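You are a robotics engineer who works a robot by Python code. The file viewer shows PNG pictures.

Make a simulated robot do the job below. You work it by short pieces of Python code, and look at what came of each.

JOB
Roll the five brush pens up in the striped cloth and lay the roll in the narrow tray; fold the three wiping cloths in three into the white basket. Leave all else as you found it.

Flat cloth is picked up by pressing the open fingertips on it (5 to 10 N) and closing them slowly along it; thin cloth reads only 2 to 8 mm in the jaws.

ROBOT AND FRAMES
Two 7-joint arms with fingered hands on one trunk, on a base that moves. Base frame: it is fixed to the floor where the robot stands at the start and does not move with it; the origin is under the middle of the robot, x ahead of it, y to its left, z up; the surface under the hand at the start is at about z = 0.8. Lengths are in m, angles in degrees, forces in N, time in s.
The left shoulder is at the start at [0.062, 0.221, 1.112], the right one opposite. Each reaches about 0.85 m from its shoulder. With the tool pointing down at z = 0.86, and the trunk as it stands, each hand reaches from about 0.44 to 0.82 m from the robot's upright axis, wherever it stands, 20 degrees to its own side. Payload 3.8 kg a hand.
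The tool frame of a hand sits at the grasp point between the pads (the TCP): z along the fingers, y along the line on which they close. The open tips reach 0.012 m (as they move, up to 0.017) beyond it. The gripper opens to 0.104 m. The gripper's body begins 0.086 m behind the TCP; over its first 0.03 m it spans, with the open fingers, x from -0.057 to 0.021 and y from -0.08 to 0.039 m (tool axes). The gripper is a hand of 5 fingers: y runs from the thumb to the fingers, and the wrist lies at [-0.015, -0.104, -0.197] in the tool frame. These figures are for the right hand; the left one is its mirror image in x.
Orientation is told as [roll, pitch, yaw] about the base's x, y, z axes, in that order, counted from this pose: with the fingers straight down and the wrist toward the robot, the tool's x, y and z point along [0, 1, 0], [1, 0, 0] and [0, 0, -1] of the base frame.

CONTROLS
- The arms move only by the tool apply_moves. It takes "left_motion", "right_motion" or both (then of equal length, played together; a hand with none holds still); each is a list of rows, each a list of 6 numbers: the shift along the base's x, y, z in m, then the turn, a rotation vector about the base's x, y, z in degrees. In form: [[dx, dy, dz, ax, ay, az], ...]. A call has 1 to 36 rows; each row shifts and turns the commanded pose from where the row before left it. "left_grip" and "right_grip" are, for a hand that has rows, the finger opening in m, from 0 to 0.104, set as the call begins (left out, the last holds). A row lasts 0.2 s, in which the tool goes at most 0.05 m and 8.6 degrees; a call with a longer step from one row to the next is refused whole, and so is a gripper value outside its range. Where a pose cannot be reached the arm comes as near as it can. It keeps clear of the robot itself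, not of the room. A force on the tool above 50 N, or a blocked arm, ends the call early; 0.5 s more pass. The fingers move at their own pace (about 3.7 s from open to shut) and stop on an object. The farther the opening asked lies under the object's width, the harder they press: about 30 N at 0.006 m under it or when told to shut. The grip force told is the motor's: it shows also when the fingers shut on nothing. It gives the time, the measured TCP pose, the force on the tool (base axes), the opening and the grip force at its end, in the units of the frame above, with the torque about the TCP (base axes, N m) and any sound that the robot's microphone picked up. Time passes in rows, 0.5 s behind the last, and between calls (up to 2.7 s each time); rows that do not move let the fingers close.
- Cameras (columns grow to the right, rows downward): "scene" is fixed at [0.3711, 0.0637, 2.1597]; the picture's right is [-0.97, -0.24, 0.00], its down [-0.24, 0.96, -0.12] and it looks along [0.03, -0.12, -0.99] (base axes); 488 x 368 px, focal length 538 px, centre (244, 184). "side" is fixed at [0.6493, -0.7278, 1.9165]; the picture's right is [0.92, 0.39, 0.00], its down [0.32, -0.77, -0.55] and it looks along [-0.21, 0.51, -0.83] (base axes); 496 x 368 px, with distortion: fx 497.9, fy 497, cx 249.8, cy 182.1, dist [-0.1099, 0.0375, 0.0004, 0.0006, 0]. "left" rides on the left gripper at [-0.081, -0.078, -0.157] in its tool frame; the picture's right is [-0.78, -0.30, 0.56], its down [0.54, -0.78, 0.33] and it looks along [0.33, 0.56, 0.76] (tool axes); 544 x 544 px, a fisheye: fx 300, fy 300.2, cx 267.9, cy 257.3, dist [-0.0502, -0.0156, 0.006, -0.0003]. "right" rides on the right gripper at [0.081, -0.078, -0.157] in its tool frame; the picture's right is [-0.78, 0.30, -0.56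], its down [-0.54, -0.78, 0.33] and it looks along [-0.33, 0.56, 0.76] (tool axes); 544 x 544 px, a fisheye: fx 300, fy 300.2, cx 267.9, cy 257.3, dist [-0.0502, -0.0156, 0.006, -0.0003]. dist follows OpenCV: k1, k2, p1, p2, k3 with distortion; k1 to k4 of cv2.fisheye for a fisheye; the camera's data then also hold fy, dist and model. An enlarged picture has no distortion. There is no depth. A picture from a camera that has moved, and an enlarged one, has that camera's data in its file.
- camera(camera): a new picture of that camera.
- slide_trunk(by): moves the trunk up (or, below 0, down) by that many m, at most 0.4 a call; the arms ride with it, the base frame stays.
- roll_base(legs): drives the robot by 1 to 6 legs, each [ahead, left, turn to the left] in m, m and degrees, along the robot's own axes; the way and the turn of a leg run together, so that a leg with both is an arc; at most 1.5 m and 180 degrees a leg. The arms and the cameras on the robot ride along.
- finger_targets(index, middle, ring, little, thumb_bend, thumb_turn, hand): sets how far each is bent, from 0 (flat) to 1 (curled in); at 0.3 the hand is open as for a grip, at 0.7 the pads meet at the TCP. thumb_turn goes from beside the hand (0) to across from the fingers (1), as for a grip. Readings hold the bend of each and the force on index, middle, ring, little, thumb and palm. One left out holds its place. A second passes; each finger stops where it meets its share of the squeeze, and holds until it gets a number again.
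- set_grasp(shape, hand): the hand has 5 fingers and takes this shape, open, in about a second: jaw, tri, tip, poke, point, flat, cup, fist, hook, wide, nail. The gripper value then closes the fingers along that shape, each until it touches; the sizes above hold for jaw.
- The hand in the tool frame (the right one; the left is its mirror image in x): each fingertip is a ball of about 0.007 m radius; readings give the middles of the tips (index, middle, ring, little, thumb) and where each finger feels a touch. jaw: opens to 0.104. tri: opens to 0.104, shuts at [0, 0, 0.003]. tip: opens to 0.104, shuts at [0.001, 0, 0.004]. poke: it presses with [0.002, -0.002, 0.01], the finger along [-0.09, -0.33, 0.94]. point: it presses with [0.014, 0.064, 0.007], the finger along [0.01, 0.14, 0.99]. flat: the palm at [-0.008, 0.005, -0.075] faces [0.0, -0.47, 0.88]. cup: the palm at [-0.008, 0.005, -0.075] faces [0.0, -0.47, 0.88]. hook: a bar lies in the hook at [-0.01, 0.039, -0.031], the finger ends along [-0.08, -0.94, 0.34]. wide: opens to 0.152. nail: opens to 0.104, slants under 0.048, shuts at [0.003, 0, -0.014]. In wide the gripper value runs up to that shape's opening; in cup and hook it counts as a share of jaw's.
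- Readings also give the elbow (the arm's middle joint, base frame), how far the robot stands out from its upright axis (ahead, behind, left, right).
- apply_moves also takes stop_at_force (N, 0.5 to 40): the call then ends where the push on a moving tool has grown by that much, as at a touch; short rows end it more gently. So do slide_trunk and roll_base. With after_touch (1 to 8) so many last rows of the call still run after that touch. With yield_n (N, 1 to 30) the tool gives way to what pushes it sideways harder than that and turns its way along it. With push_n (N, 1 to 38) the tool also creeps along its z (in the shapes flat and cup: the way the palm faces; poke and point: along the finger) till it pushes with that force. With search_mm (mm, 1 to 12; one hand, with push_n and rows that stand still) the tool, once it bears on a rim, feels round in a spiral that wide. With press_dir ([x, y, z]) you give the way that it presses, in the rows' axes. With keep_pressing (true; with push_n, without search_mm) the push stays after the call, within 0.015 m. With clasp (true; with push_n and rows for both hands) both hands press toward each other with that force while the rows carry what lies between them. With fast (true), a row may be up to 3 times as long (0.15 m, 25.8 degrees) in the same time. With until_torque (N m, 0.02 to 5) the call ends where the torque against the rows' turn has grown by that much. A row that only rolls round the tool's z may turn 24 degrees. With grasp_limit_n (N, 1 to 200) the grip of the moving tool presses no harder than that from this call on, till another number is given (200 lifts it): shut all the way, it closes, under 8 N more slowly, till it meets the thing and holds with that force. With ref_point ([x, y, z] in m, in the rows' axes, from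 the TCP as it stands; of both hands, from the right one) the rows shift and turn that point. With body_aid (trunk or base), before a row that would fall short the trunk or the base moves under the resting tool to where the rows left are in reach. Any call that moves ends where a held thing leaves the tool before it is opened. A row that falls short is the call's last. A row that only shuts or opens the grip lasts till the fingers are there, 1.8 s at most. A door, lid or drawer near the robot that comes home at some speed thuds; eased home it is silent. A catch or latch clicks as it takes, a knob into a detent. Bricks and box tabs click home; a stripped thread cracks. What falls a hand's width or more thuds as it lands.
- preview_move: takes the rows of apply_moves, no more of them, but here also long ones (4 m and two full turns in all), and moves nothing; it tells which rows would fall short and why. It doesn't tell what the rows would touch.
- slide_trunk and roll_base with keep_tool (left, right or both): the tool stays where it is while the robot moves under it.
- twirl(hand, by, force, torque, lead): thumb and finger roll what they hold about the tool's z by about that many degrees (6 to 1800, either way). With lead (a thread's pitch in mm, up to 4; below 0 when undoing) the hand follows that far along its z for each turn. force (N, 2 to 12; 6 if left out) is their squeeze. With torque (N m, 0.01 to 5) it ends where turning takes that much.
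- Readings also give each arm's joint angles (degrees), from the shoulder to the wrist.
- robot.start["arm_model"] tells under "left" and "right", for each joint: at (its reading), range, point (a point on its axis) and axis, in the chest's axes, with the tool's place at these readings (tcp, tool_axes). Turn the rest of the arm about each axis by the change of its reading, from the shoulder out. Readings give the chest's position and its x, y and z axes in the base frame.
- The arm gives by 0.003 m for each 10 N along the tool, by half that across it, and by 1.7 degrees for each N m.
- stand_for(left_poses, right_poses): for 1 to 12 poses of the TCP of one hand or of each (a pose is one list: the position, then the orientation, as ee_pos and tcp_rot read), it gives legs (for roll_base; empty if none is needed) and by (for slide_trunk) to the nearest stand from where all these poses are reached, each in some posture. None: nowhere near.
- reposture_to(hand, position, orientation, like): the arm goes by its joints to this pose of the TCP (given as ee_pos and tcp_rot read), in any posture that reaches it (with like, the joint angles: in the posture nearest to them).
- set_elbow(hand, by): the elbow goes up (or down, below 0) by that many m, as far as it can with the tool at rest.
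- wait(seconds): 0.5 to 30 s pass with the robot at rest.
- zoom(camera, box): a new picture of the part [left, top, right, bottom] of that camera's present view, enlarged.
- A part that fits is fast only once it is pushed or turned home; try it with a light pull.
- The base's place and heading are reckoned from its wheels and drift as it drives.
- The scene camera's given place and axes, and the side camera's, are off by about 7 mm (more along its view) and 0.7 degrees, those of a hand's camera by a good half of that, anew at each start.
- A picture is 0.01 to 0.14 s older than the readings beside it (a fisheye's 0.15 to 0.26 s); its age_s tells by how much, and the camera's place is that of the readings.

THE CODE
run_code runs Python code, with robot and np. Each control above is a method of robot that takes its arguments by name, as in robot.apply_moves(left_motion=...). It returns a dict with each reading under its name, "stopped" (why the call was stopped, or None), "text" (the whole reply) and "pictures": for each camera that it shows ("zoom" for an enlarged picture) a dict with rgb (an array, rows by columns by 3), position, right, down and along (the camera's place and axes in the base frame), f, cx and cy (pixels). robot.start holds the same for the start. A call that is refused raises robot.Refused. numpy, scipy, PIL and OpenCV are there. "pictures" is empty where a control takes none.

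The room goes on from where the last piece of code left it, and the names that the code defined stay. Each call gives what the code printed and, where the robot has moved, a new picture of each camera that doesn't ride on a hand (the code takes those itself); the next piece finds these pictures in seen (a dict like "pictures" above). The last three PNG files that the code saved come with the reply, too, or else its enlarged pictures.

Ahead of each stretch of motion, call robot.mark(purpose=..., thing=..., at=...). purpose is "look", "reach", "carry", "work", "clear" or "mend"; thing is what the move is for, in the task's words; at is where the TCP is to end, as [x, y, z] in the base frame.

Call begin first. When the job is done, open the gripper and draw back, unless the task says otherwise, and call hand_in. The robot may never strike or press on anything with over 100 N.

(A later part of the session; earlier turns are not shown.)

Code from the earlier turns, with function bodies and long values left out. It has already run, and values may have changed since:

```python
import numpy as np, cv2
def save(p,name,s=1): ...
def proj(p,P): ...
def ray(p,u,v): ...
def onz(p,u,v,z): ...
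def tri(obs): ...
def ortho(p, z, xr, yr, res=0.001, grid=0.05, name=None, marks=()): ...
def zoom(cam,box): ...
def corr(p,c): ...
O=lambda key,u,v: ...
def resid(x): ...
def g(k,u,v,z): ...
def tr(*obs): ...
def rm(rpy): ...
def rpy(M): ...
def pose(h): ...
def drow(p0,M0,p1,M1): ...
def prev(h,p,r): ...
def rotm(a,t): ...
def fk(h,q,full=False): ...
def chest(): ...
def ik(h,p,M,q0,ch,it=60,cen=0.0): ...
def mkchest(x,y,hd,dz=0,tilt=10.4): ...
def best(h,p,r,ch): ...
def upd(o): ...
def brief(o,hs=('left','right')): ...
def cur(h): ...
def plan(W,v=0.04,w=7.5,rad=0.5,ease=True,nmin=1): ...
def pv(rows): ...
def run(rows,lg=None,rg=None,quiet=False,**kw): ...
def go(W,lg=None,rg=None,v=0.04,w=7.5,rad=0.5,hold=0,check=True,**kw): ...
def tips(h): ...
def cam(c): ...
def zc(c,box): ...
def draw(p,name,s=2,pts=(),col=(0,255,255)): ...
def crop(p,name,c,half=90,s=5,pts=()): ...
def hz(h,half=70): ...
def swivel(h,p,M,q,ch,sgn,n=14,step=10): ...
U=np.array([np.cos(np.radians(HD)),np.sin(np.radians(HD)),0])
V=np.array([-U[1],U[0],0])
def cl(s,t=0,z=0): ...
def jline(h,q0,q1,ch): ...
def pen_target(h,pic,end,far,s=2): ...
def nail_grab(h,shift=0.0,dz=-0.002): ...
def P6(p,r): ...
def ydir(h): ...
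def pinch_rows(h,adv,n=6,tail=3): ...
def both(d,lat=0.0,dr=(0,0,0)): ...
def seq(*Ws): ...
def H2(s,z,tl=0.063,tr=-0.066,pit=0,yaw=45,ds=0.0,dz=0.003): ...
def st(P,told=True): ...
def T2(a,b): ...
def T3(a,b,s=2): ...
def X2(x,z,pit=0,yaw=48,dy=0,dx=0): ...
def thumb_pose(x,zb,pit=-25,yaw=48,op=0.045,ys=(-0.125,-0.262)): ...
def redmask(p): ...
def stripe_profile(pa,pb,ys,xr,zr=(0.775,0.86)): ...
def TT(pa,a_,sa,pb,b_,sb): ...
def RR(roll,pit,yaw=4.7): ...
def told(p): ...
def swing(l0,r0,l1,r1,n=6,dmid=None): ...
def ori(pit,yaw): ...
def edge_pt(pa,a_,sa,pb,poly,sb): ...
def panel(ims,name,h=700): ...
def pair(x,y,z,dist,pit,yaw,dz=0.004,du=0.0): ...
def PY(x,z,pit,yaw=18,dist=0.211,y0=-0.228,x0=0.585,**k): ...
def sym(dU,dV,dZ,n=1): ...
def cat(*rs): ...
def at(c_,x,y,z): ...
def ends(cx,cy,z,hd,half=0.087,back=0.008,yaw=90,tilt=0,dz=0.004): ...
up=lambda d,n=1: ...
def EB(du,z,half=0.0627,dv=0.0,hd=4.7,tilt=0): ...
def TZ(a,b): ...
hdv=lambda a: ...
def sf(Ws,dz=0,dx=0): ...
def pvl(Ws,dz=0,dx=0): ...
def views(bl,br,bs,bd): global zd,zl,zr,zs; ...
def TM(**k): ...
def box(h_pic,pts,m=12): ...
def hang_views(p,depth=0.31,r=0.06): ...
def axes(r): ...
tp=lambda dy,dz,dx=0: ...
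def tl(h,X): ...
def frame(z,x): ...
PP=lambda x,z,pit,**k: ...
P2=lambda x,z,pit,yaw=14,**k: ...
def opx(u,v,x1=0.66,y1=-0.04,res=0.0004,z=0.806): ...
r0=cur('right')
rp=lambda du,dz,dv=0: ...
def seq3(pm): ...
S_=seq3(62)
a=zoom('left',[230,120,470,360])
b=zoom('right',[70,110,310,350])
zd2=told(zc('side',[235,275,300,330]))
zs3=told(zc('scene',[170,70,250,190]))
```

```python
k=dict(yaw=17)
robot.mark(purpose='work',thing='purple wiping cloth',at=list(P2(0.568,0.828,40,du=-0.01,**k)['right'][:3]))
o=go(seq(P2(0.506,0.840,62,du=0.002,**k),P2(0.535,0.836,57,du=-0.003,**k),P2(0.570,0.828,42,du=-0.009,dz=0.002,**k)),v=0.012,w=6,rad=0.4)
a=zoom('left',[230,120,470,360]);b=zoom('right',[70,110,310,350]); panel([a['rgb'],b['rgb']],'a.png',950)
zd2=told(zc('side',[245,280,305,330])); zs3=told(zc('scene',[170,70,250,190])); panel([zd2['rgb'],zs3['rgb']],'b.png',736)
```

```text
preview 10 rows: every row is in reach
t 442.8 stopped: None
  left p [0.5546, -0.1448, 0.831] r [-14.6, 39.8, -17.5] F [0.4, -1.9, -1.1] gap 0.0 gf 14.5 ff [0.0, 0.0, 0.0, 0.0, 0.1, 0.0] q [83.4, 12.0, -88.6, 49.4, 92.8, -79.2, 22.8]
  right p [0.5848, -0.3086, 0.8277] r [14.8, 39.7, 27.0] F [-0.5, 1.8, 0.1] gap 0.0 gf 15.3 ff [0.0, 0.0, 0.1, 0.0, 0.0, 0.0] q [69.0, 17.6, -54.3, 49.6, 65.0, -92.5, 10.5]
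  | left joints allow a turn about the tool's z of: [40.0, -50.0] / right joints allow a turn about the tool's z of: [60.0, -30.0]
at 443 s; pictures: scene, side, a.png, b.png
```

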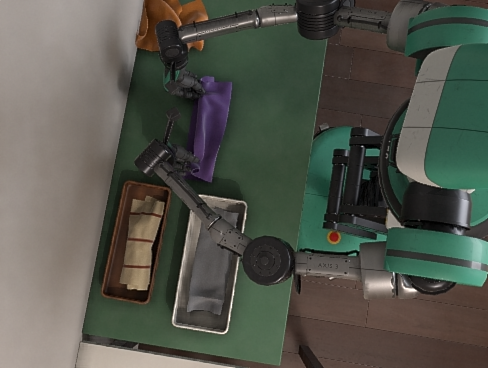

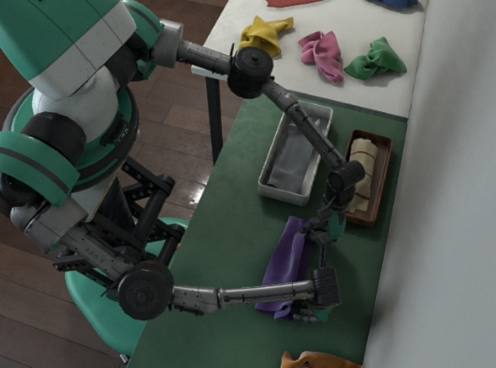

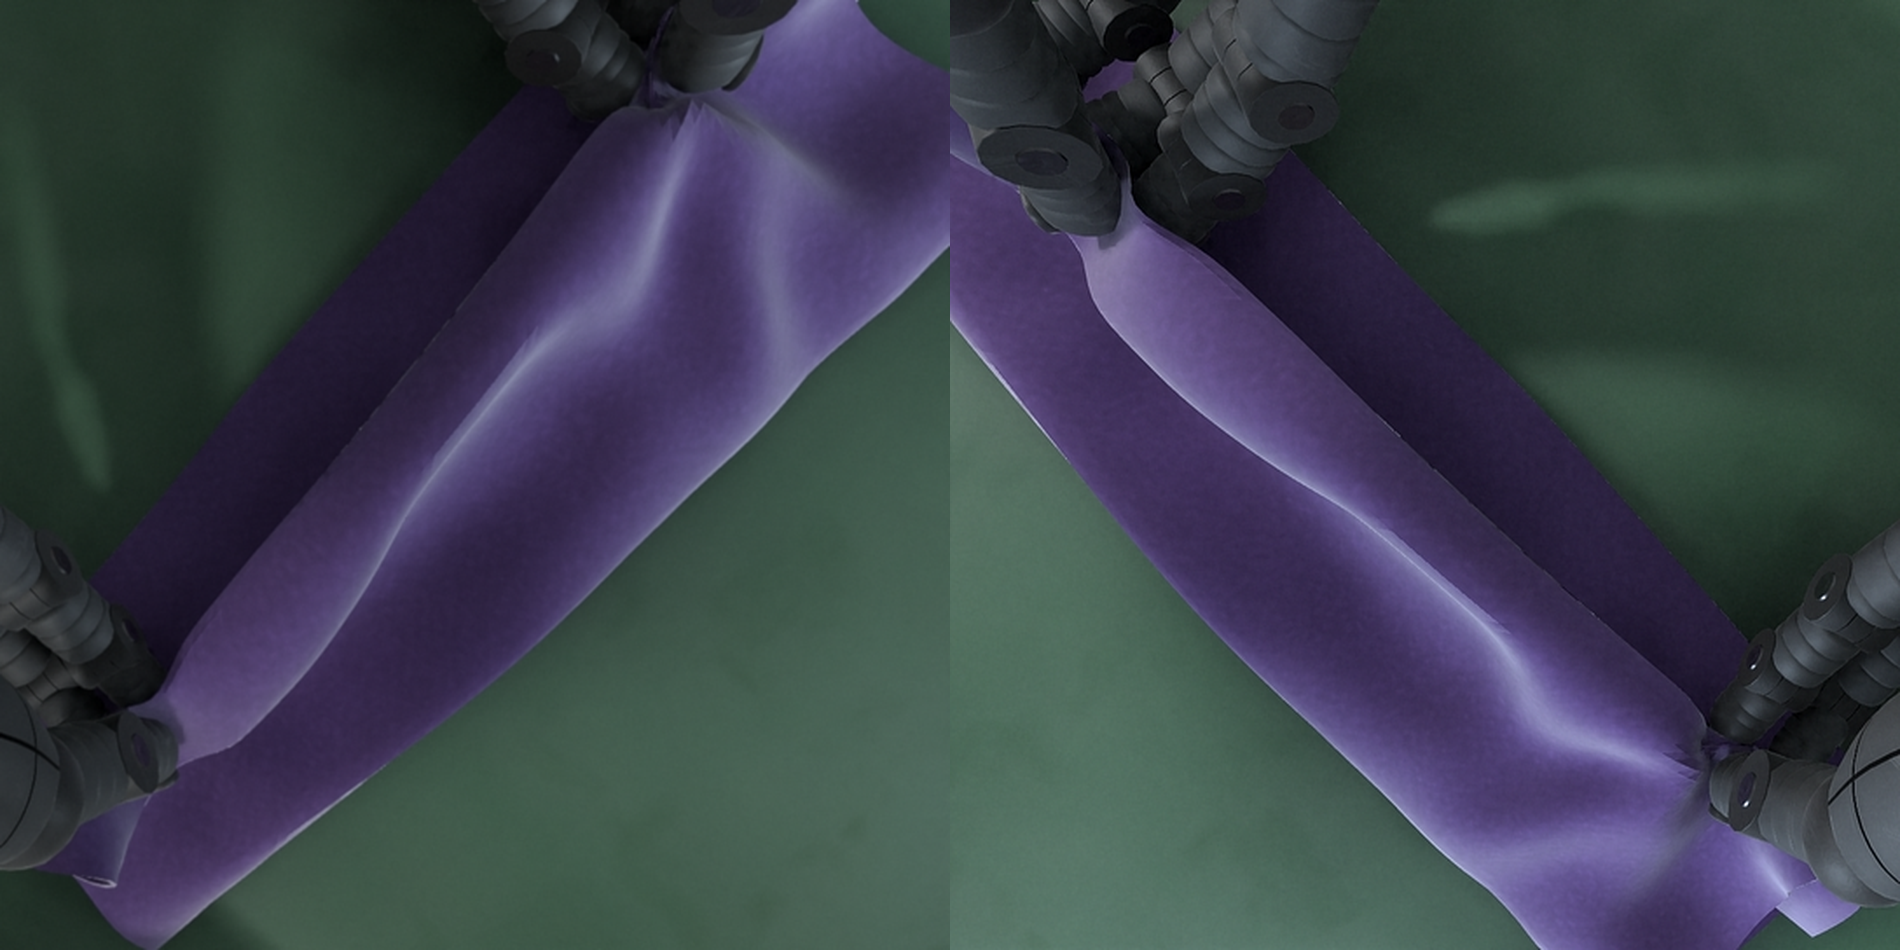

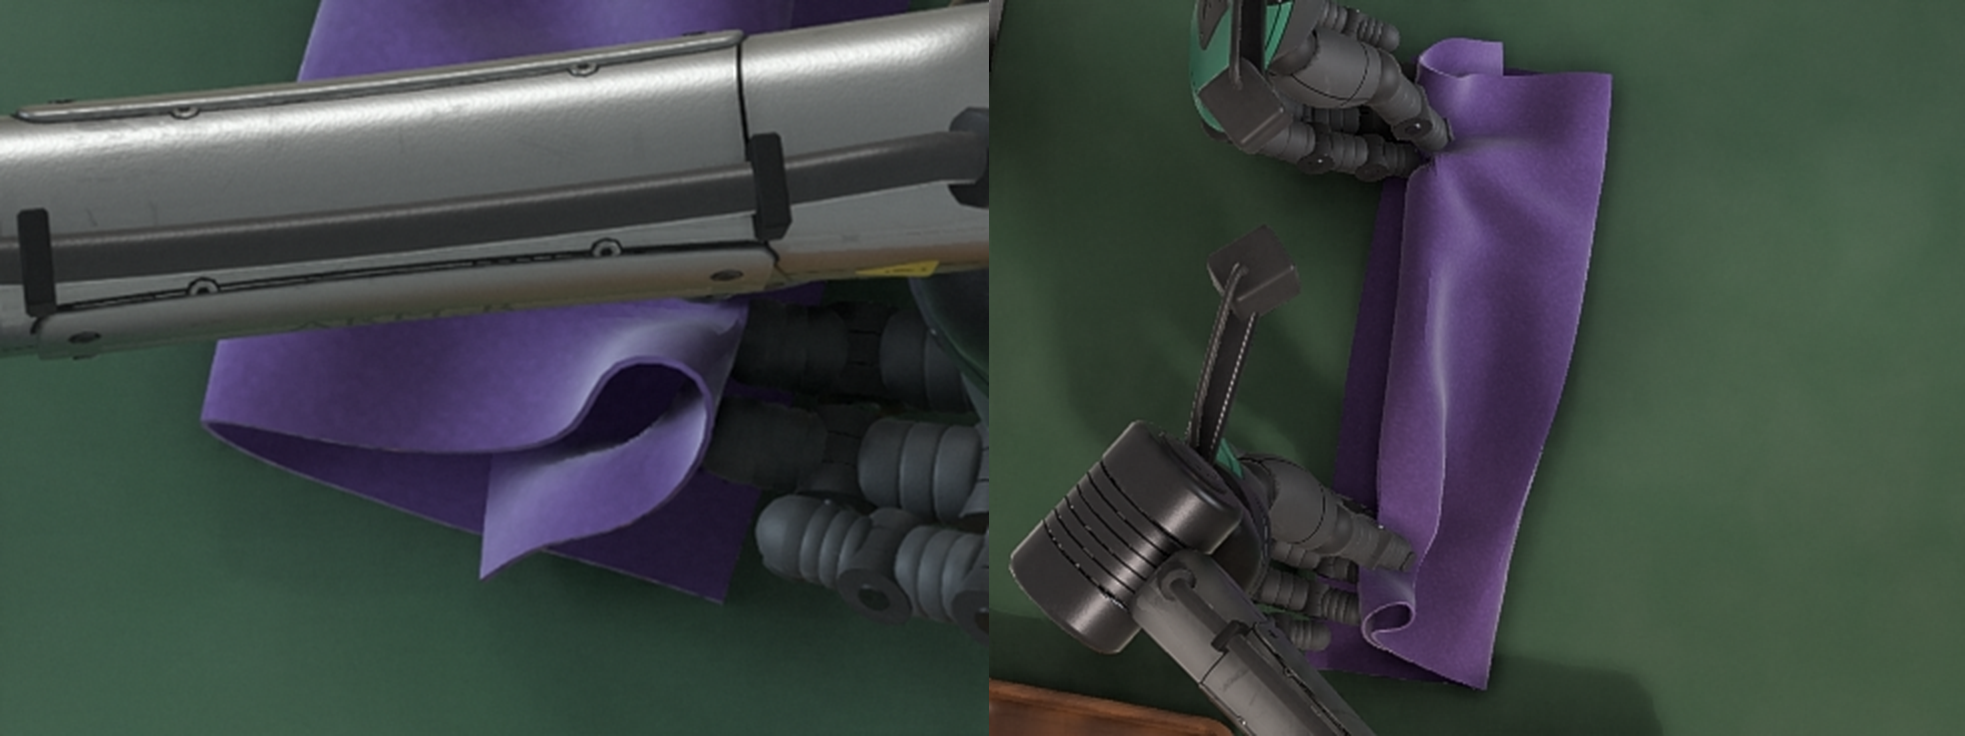

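```python
zs=told(zc('scene',[160,60,290,190])); im=ortho(zs,0.808,(0.46,0.66),(-0.40,-0.06),res=0.0003,name='b.png')
for nm,p_,z in [('fold',(202,420),0.806),('inner corner',(482,579),0.804),('far corner',(723,603),0.802)]:
    print(nm,onz(zd2,p_[0]/2,p_[1]/2,z).round(4))
z4=zoom('left',[225,315,315,405]); z5=told(zc('scene',[175,145,225,190])); panel([z4['rgb'],z5['rgb']],'a.png',736)
```

```text
fold [ 0.5118 -0.3585  0.806 ]
inner corner [ 0.562  -0.3646  0.804 ]
far corner [ 0.5982 -0.3528  0.802 ]
at 443 s; pictures: b.png, a.png
```

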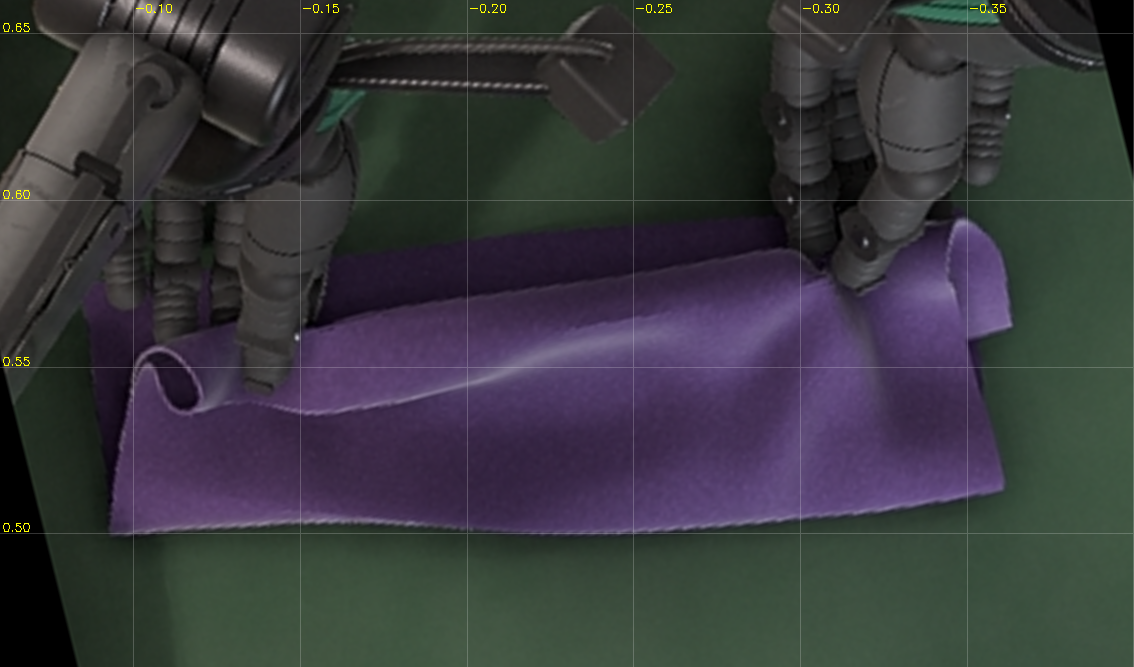

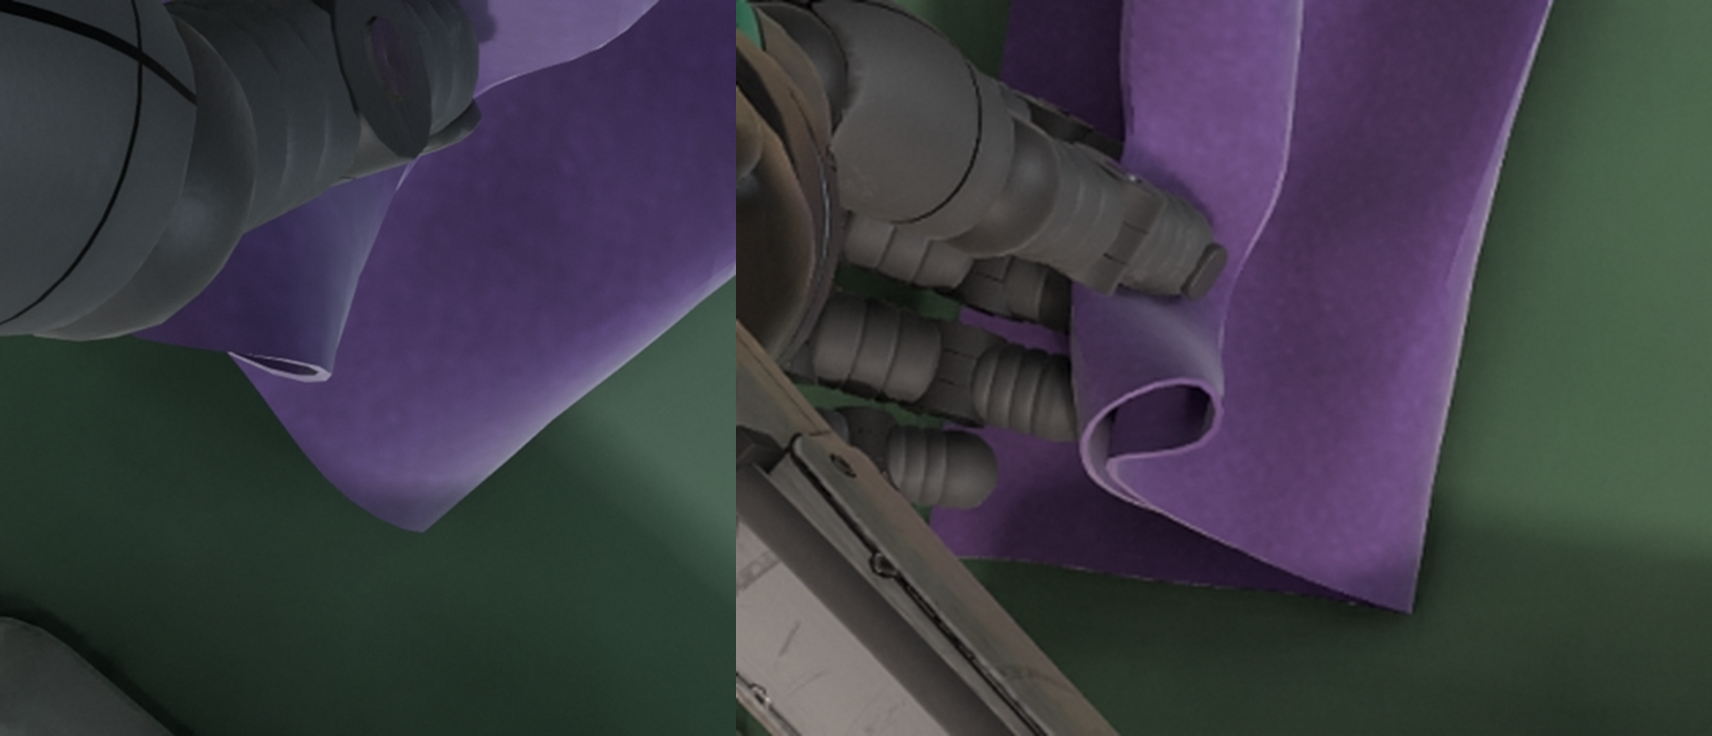

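```python
k=dict(yaw=17)
o=go(seq(P2(0.5595,0.8255,40,du=-0.002,dz=0.003,**k)),v=0.008)
robot.mark(purpose='clear',thing='purple wiping cloth',at=list(P2(0.61,0.85,5)['right'][:3]))
W=seq(P2(0.568,0.8235,24,du=-0.002,**k),P2(0.585,0.817,12,du=-0.002,**k),P2(0.612,0.816,10,du=-0.002,**k),P2(0.612,0.86,5,yaw=25))
o=go(W,v=0.011,w=6.5,lg=0.03,rg=0.03,rad=0.35)
zs=told(zc('scene',[160,60,290,190])); im=ortho(zs,0.808,(0.46,0.66),(-0.40,-0.06),res=0.0003,name='b.png')
L1=cam('left');R1=cam('right')
panel([L1['rgb'],R1['rgb']],'a.png',950)
zd2=told(zc('side',[245,205,335,330])); draw(zd2,'c.png',2)
```

```text
preview 4 rows: every row is in reach
t 444.0 stopped: None
  left p [0.5511, -0.1453, 0.8281] r [-14.0, 38.1, -17.7] F [0.4, -1.6, -1.1] gap 0.0 gf 15.1 ff [0.1, 0.0, 0.1, 0.0, 0.1, 0.0] q [83.1, 14.2, -88.8, 54.0, 91.4, -77.4, 24.5]
  right p [0.5691, -0.3102, 0.8254] r [13.9, 38.0, 26.5] F [0.5, 1.6, 0.1] gap 0.0 gf 15.6 ff [0.0, 0.0, 0.0, 0.0, 0.0, 0.0] q [65.2, 22.2, -53.7, 60.2, 64.6, -92.3, 14.7]
  | left joints allow a turn about the tool's z of: [40.0, -60.0] / right joints allow a turn about the tool's z of: [80.0, -40.0]
preview 12 rows: every row is in reach
t 446.9 stopped: None
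  left p [0.6056, -0.1407, 0.8642] r [-2.3, 4.2, -20.2] F [0.5, 0.2, -0.7] gap 0.0293 gf 0.0 ff [0.0, 0.1, 0.0, 0.1, 0.1, 0.1] q [87.0, 29.4, -92.9, 83.6, 64.5, -52.8, 38.0]
  right p [0.6181, -0.3067, 0.86] r [1.9, 4.6, 29.4] F [0.4, 0.2, -0.2] gap 0.0293 gf 0.1 ff [0.0, 0.0, 0.0, 0.0, 0.1, 0.1] q [57.7, 36.6, -52.4, 88.6, 52.2, -67.6, 15.9]
  | left joints allow a turn about the tool's z of: [80.0, -110.0] / right joints allow a turn about the tool's z of: [130.0, -80.0]
at 447 s; pictures: scene, side, b.png, a.png, c.png
```

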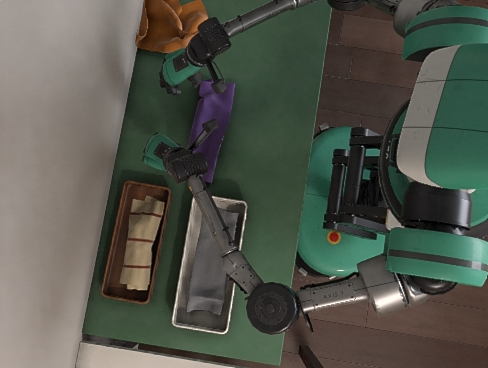

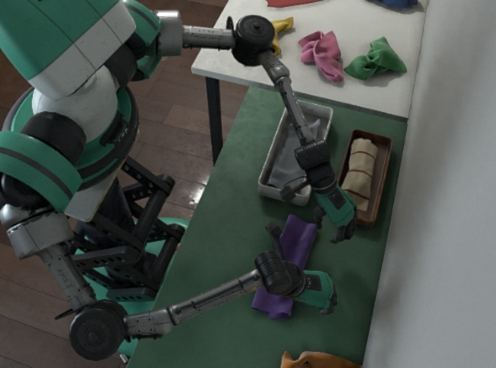

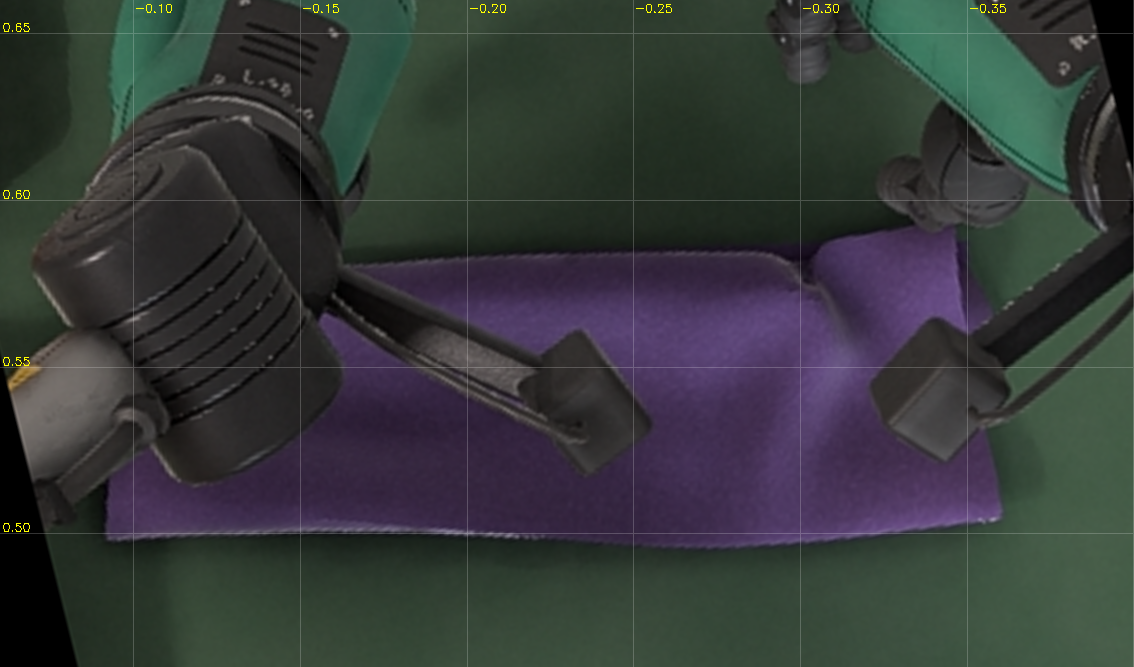

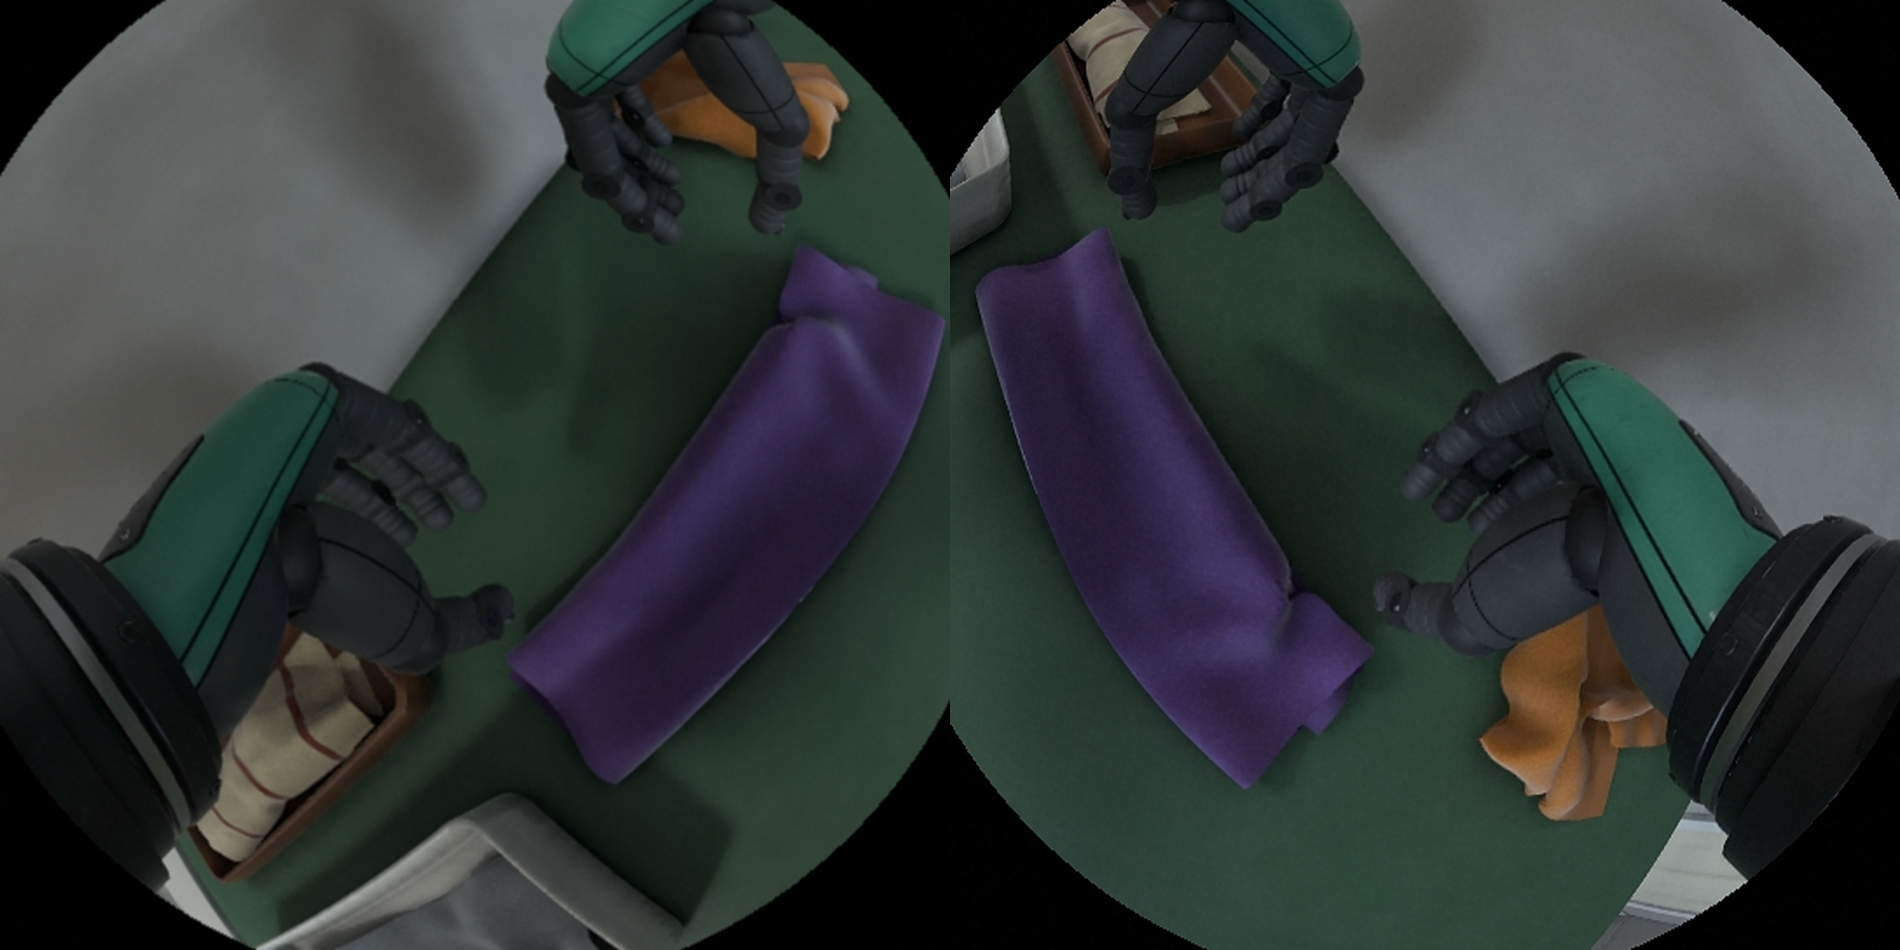

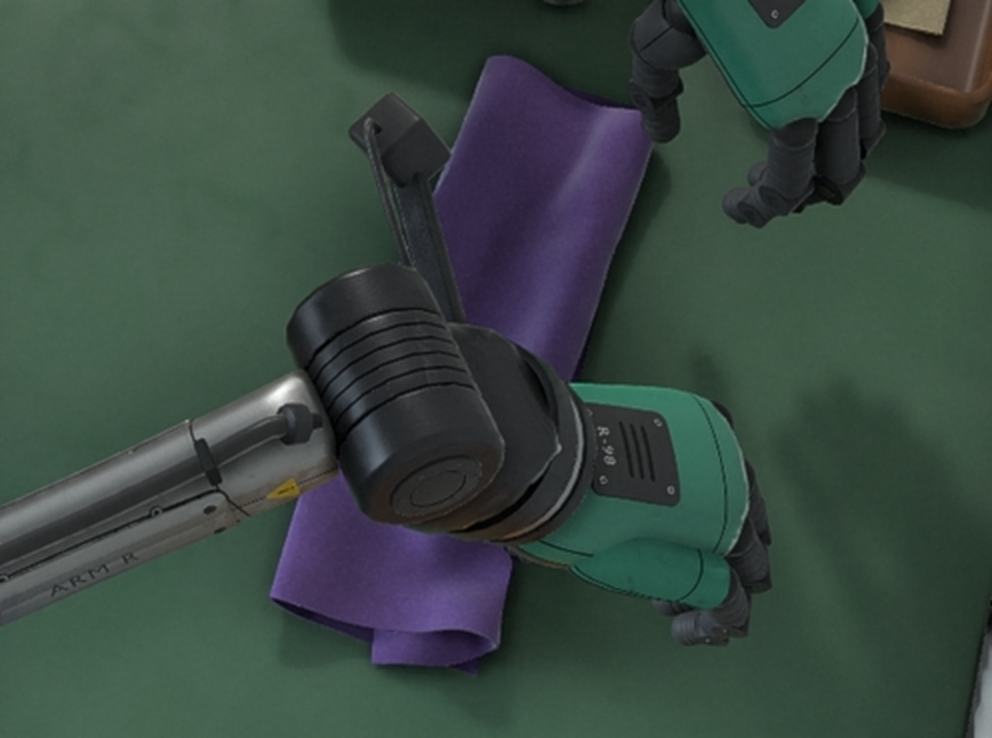

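```python
E=lambda z,half=0.079:ends(0.542,-0.2215,z,3.0,half=half,back=0.001)
robot.mark(purpose='reach',thing='purple wiping cloth',at=list(E(0.811)['right'][:3]))
o=go(seq({'left':np.r_[0.55,-0.14,0.872,0,0,-80],'right':np.r_[0.56,-0.303,0.868,0,0,86]},E(0.835)),v=0.025,w=8,lg=0.044,rg=0.044)
a=hz('left',110);b=hz('right',110)
def fp(h):
    T=tips(h).copy(); T[:,2]=0.812 if h=='left' else 0.808; return T
panel([draw(a,None,2,pts=fp('left')),draw(b,None,2,pts=fp('right'))],'a.png',950)
```

```text
preview 10 rows: every row is in reach
t 449.3 stopped: None
  left p [0.5366, -0.1422, 0.839] r [0.2, -0.1, -87.4] F [0.2, 0.0, -1.0] gap 0.0425 gf 0.0 ff [0.0, 0.0, 0.1, 0.0, 0.0, 0.2] q [77.9, 32.4, -84.1, 78.0, 105.9, -58.8, -57.1]
  right p [0.5448, -0.3003, 0.8354] r [-0.2, -0.1, 93.3] F [0.1, -0.1, 0.2] gap 0.0421 gf 0.1 ff [0.1, 0.1, 0.1, 0.1, 0.1, 0.0] q [54.8, 37.9, -50.7, 83.3, 88.2, -74.6, -59.0]
  | left joints allow a turn about the tool's z of: [70.0, -230.0] / right joints allow a turn about the tool's z of: [210.0, -120.0]
at 449 s; pictures: scene, side, a.png
```

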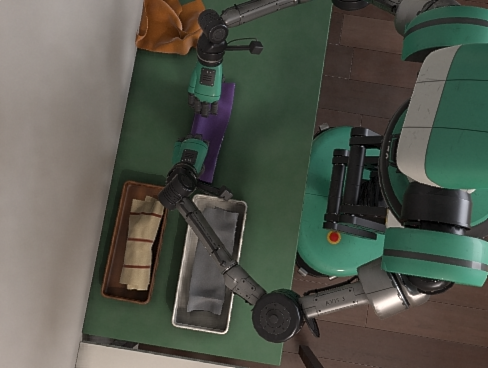

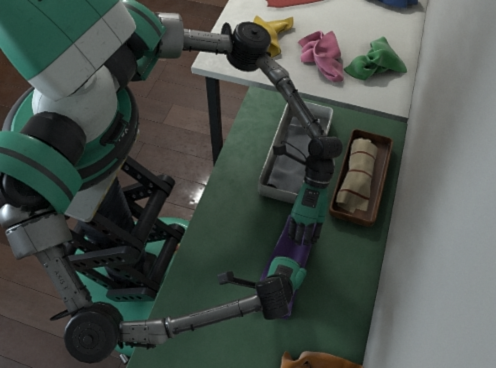

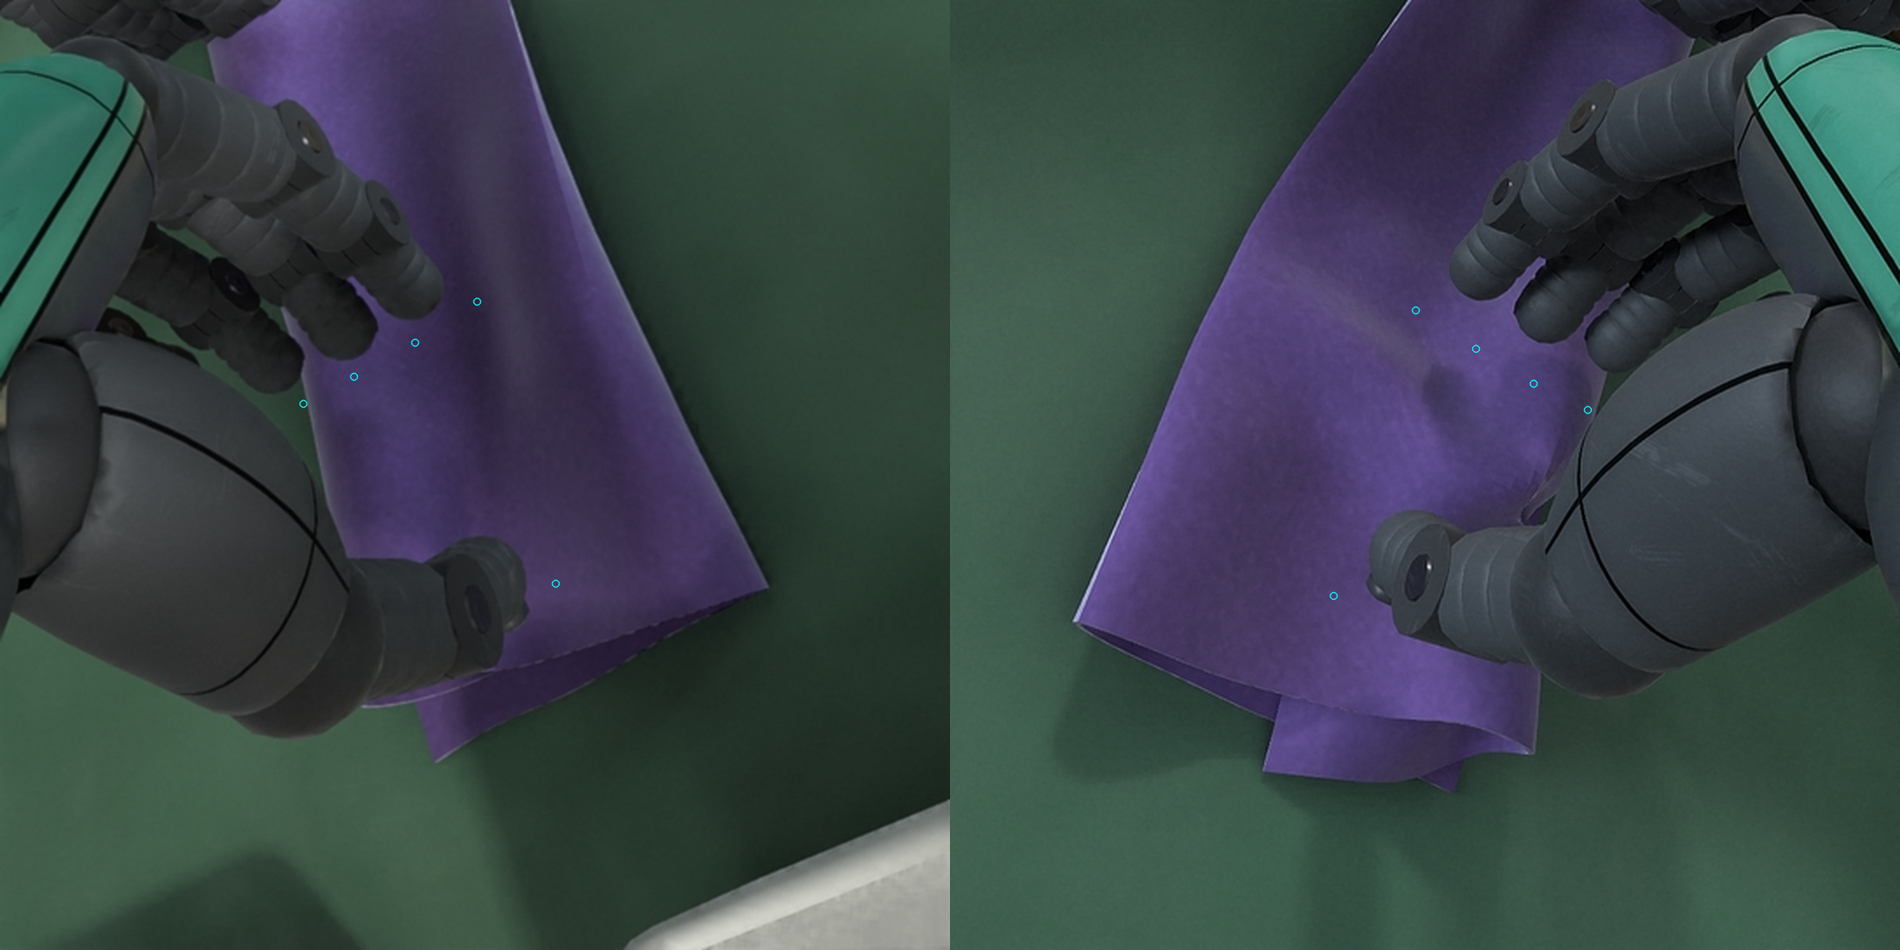

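```python
G=E(0.8125,half=0.0785); G['right'][0]+=0.003; G['left'][1]-=0.001
o=go(seq(G),v=0.014)
o=run(up([0,0,0],2),push_n=7)
o=run({h:pinch_rows(h,0.019,7,3) for h in ('left','right')},lg=0.0,rg=0.0,push_n=7,grasp_limit_n=18)
a=hz('left',90);b=hz('right',90); panel([a['rgb'],b['rgb']],'a.png',950)
```

```text
preview 3 rows: every row is in reach
t 450.3 stopped: None
  left p [0.5368, -0.145, 0.8166] r [0.0, 0.4, -86.9] F [0.3, 0.3, -0.7] gap 0.0425 gf 0.0 ff [0.0, 0.1, 0.0, 0.0, 0.1, 0.0] q [76.1, 30.9, -84.6, 75.8, 104.8, -57.4, -57.8]
  right p [0.5482, -0.2997, 0.8129] r [0.4, -0.1, 93.2] F [0.2, -0.3, 0.9] gap 0.0425 gf 0.0 ff [0.0, 0.1, 0.0, 0.0, 0.0, 0.1] q [54.8, 36.7, -52.8, 79.7, 88.7, -72.7, -61.3]
  | left joints allow a turn about the tool's z of: [60.0, -220.0] / right joints allow a turn about the tool's z of: [150.0, -110.0]
t 451.2 stopped: None
  left p [0.5368, -0.1449, 0.8146] r [0.2, 0.1, -86.9] F [0.5, 0.5, 8.6] gap 0.0433 gf 0.1 ff [0.1, 0.0, 0.0, 0.1, 0.1, 0.0] q [75.6, 30.8, -84.4, 75.5, 104.8, -57.1, -58.3]
  right p [0.5482, -0.2991, 0.8121] r [0.2, -0.1, 93.1] F [0.4, -0.2, 5.6] gap 0.0452 gf 0.1 ff [0.1, 0.0, 0.1, 0.0, 0.0, 0.0] q [54.7, 36.6, -52.8, 79.5, 88.6, -72.5, -61.4]
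  | left joints allow a turn about the tool's z of: [60.0, -220.0] / right joints allow a turn about the tool's z of: [150.0, -110.0]
t 453.7 stopped: None
  left p [0.5369, -0.1648, 0.8163] r [0.3, 0.3, -86.9] F [1.2, -1.9, 8.4] gap 0.0 gf 17.9 ff [0.0, 0.0, 0.1, 0.0, 0.0, 0.0] q [75.9, 28.3, -84.6, 75.0, 103.3, -56.6, -55.9]
  right p [0.5466, -0.2798, 0.8128] r [0.2, -0.1, 93.1] F [-1.3, 1.3, 6.3] gap 0.0 gf 18.2 ff [0.0, 0.0, 0.1, 0.0, 0.0, 0.0] q [55.3, 34.4, -53.6, 79.5, 87.1, -72.0, -59.4]
  | left joints allow a turn about the tool's z of: [60.0, -210.0] / right joints allow a turn about the tool's z of: [150.0, -110.0]
at 454 s; pictures: scene, side, a.png
```

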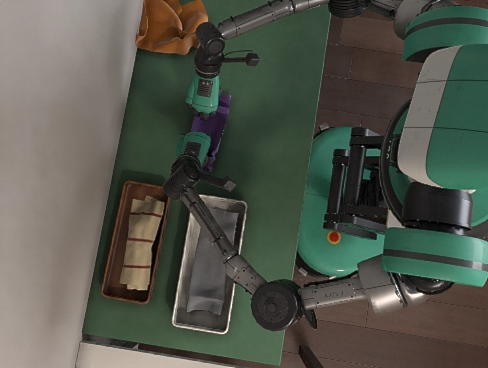

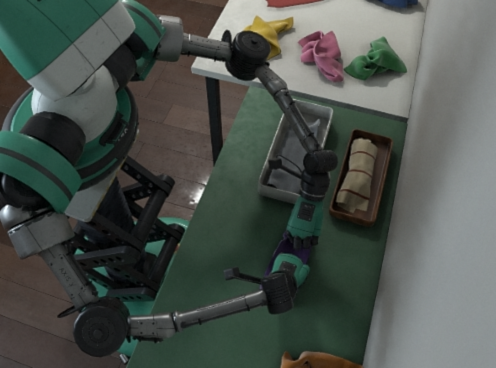

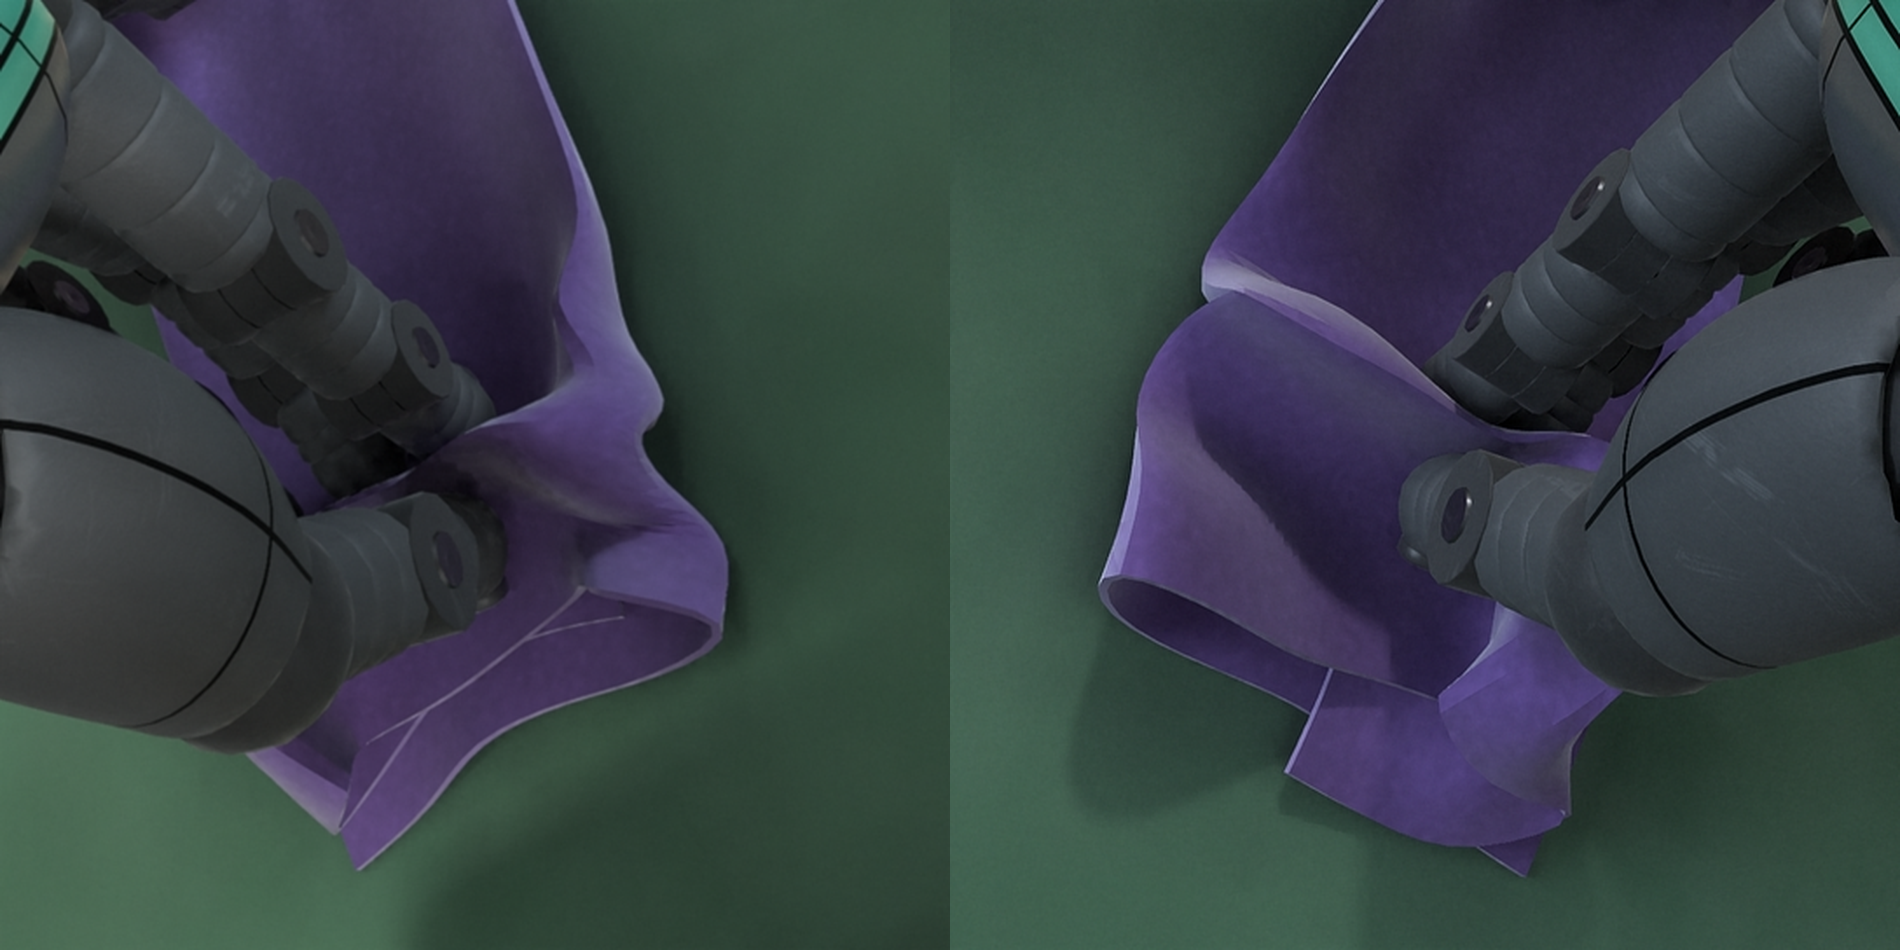

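```python
l0,r0=cur('left'),cur('right'); d_=l0[:2]-r0[:2]; HALF=np.linalg.norm(d_)/2+0.0005; hd0=np.degrees(np.arctan2(-d_[0],d_[1])); m_=(l0[:2]+r0[:2])/2; print(HALF,hd0,m_)
robot.mark(purpose='carry',thing='purple wiping cloth',at=[0.452,0.045,0.828])
o=run(up([0,0,0.004],2),quiet=True)
o=go(seq(ends(m_[0],m_[1],0.85,hd0,half=HALF,back=0),ends(m_[0]-0.008,m_[1]+0.012,0.895,hd0,half=HALF,back=0)),v=0.022)
a=hz('left',130);b=hz('right',130); panel([a['rgb'],b['rgb']],'a.png',950)
zd2=told(zc('side',[235,195,345,320])); draw(zd2,'c.png',2)
```

```text
0.05820418095770877 4.82136210821372 [ 0.5417 -0.2223]
preview 5 rows: every row is in reach
t 456.6 stopped: None
  left p [0.5283, -0.1526, 0.8976] r [-0.1, -0.2, -85.2] F [0.8, -4.1, -1.1] gap 0.0 gf 18.2 ff [0.1, 0.0, 0.0, 0.0, 0.1, 0.0] q [82.6, 34.7, -82.1, 85.2, 104.8, -61.3, -47.3]
  right p [0.5387, -0.2691, 0.8943] r [-0.2, -0.2, 94.4] F [0.3, 4.3, 0.0] gap 0.0 gf 17.9 ff [0.0, 0.0, 0.0, 0.1, 0.0, 0.1] q [60.4, 36.1, -50.8, 87.6, 88.7, -78.7, -51.4]
  | left joints allow a turn about the tool's z of: [120.0, -210.0] / right joints allow a turn about the tool's z of: [130.0, -120.0]
at 457 s; pictures: scene, side, a.png, c.png
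```

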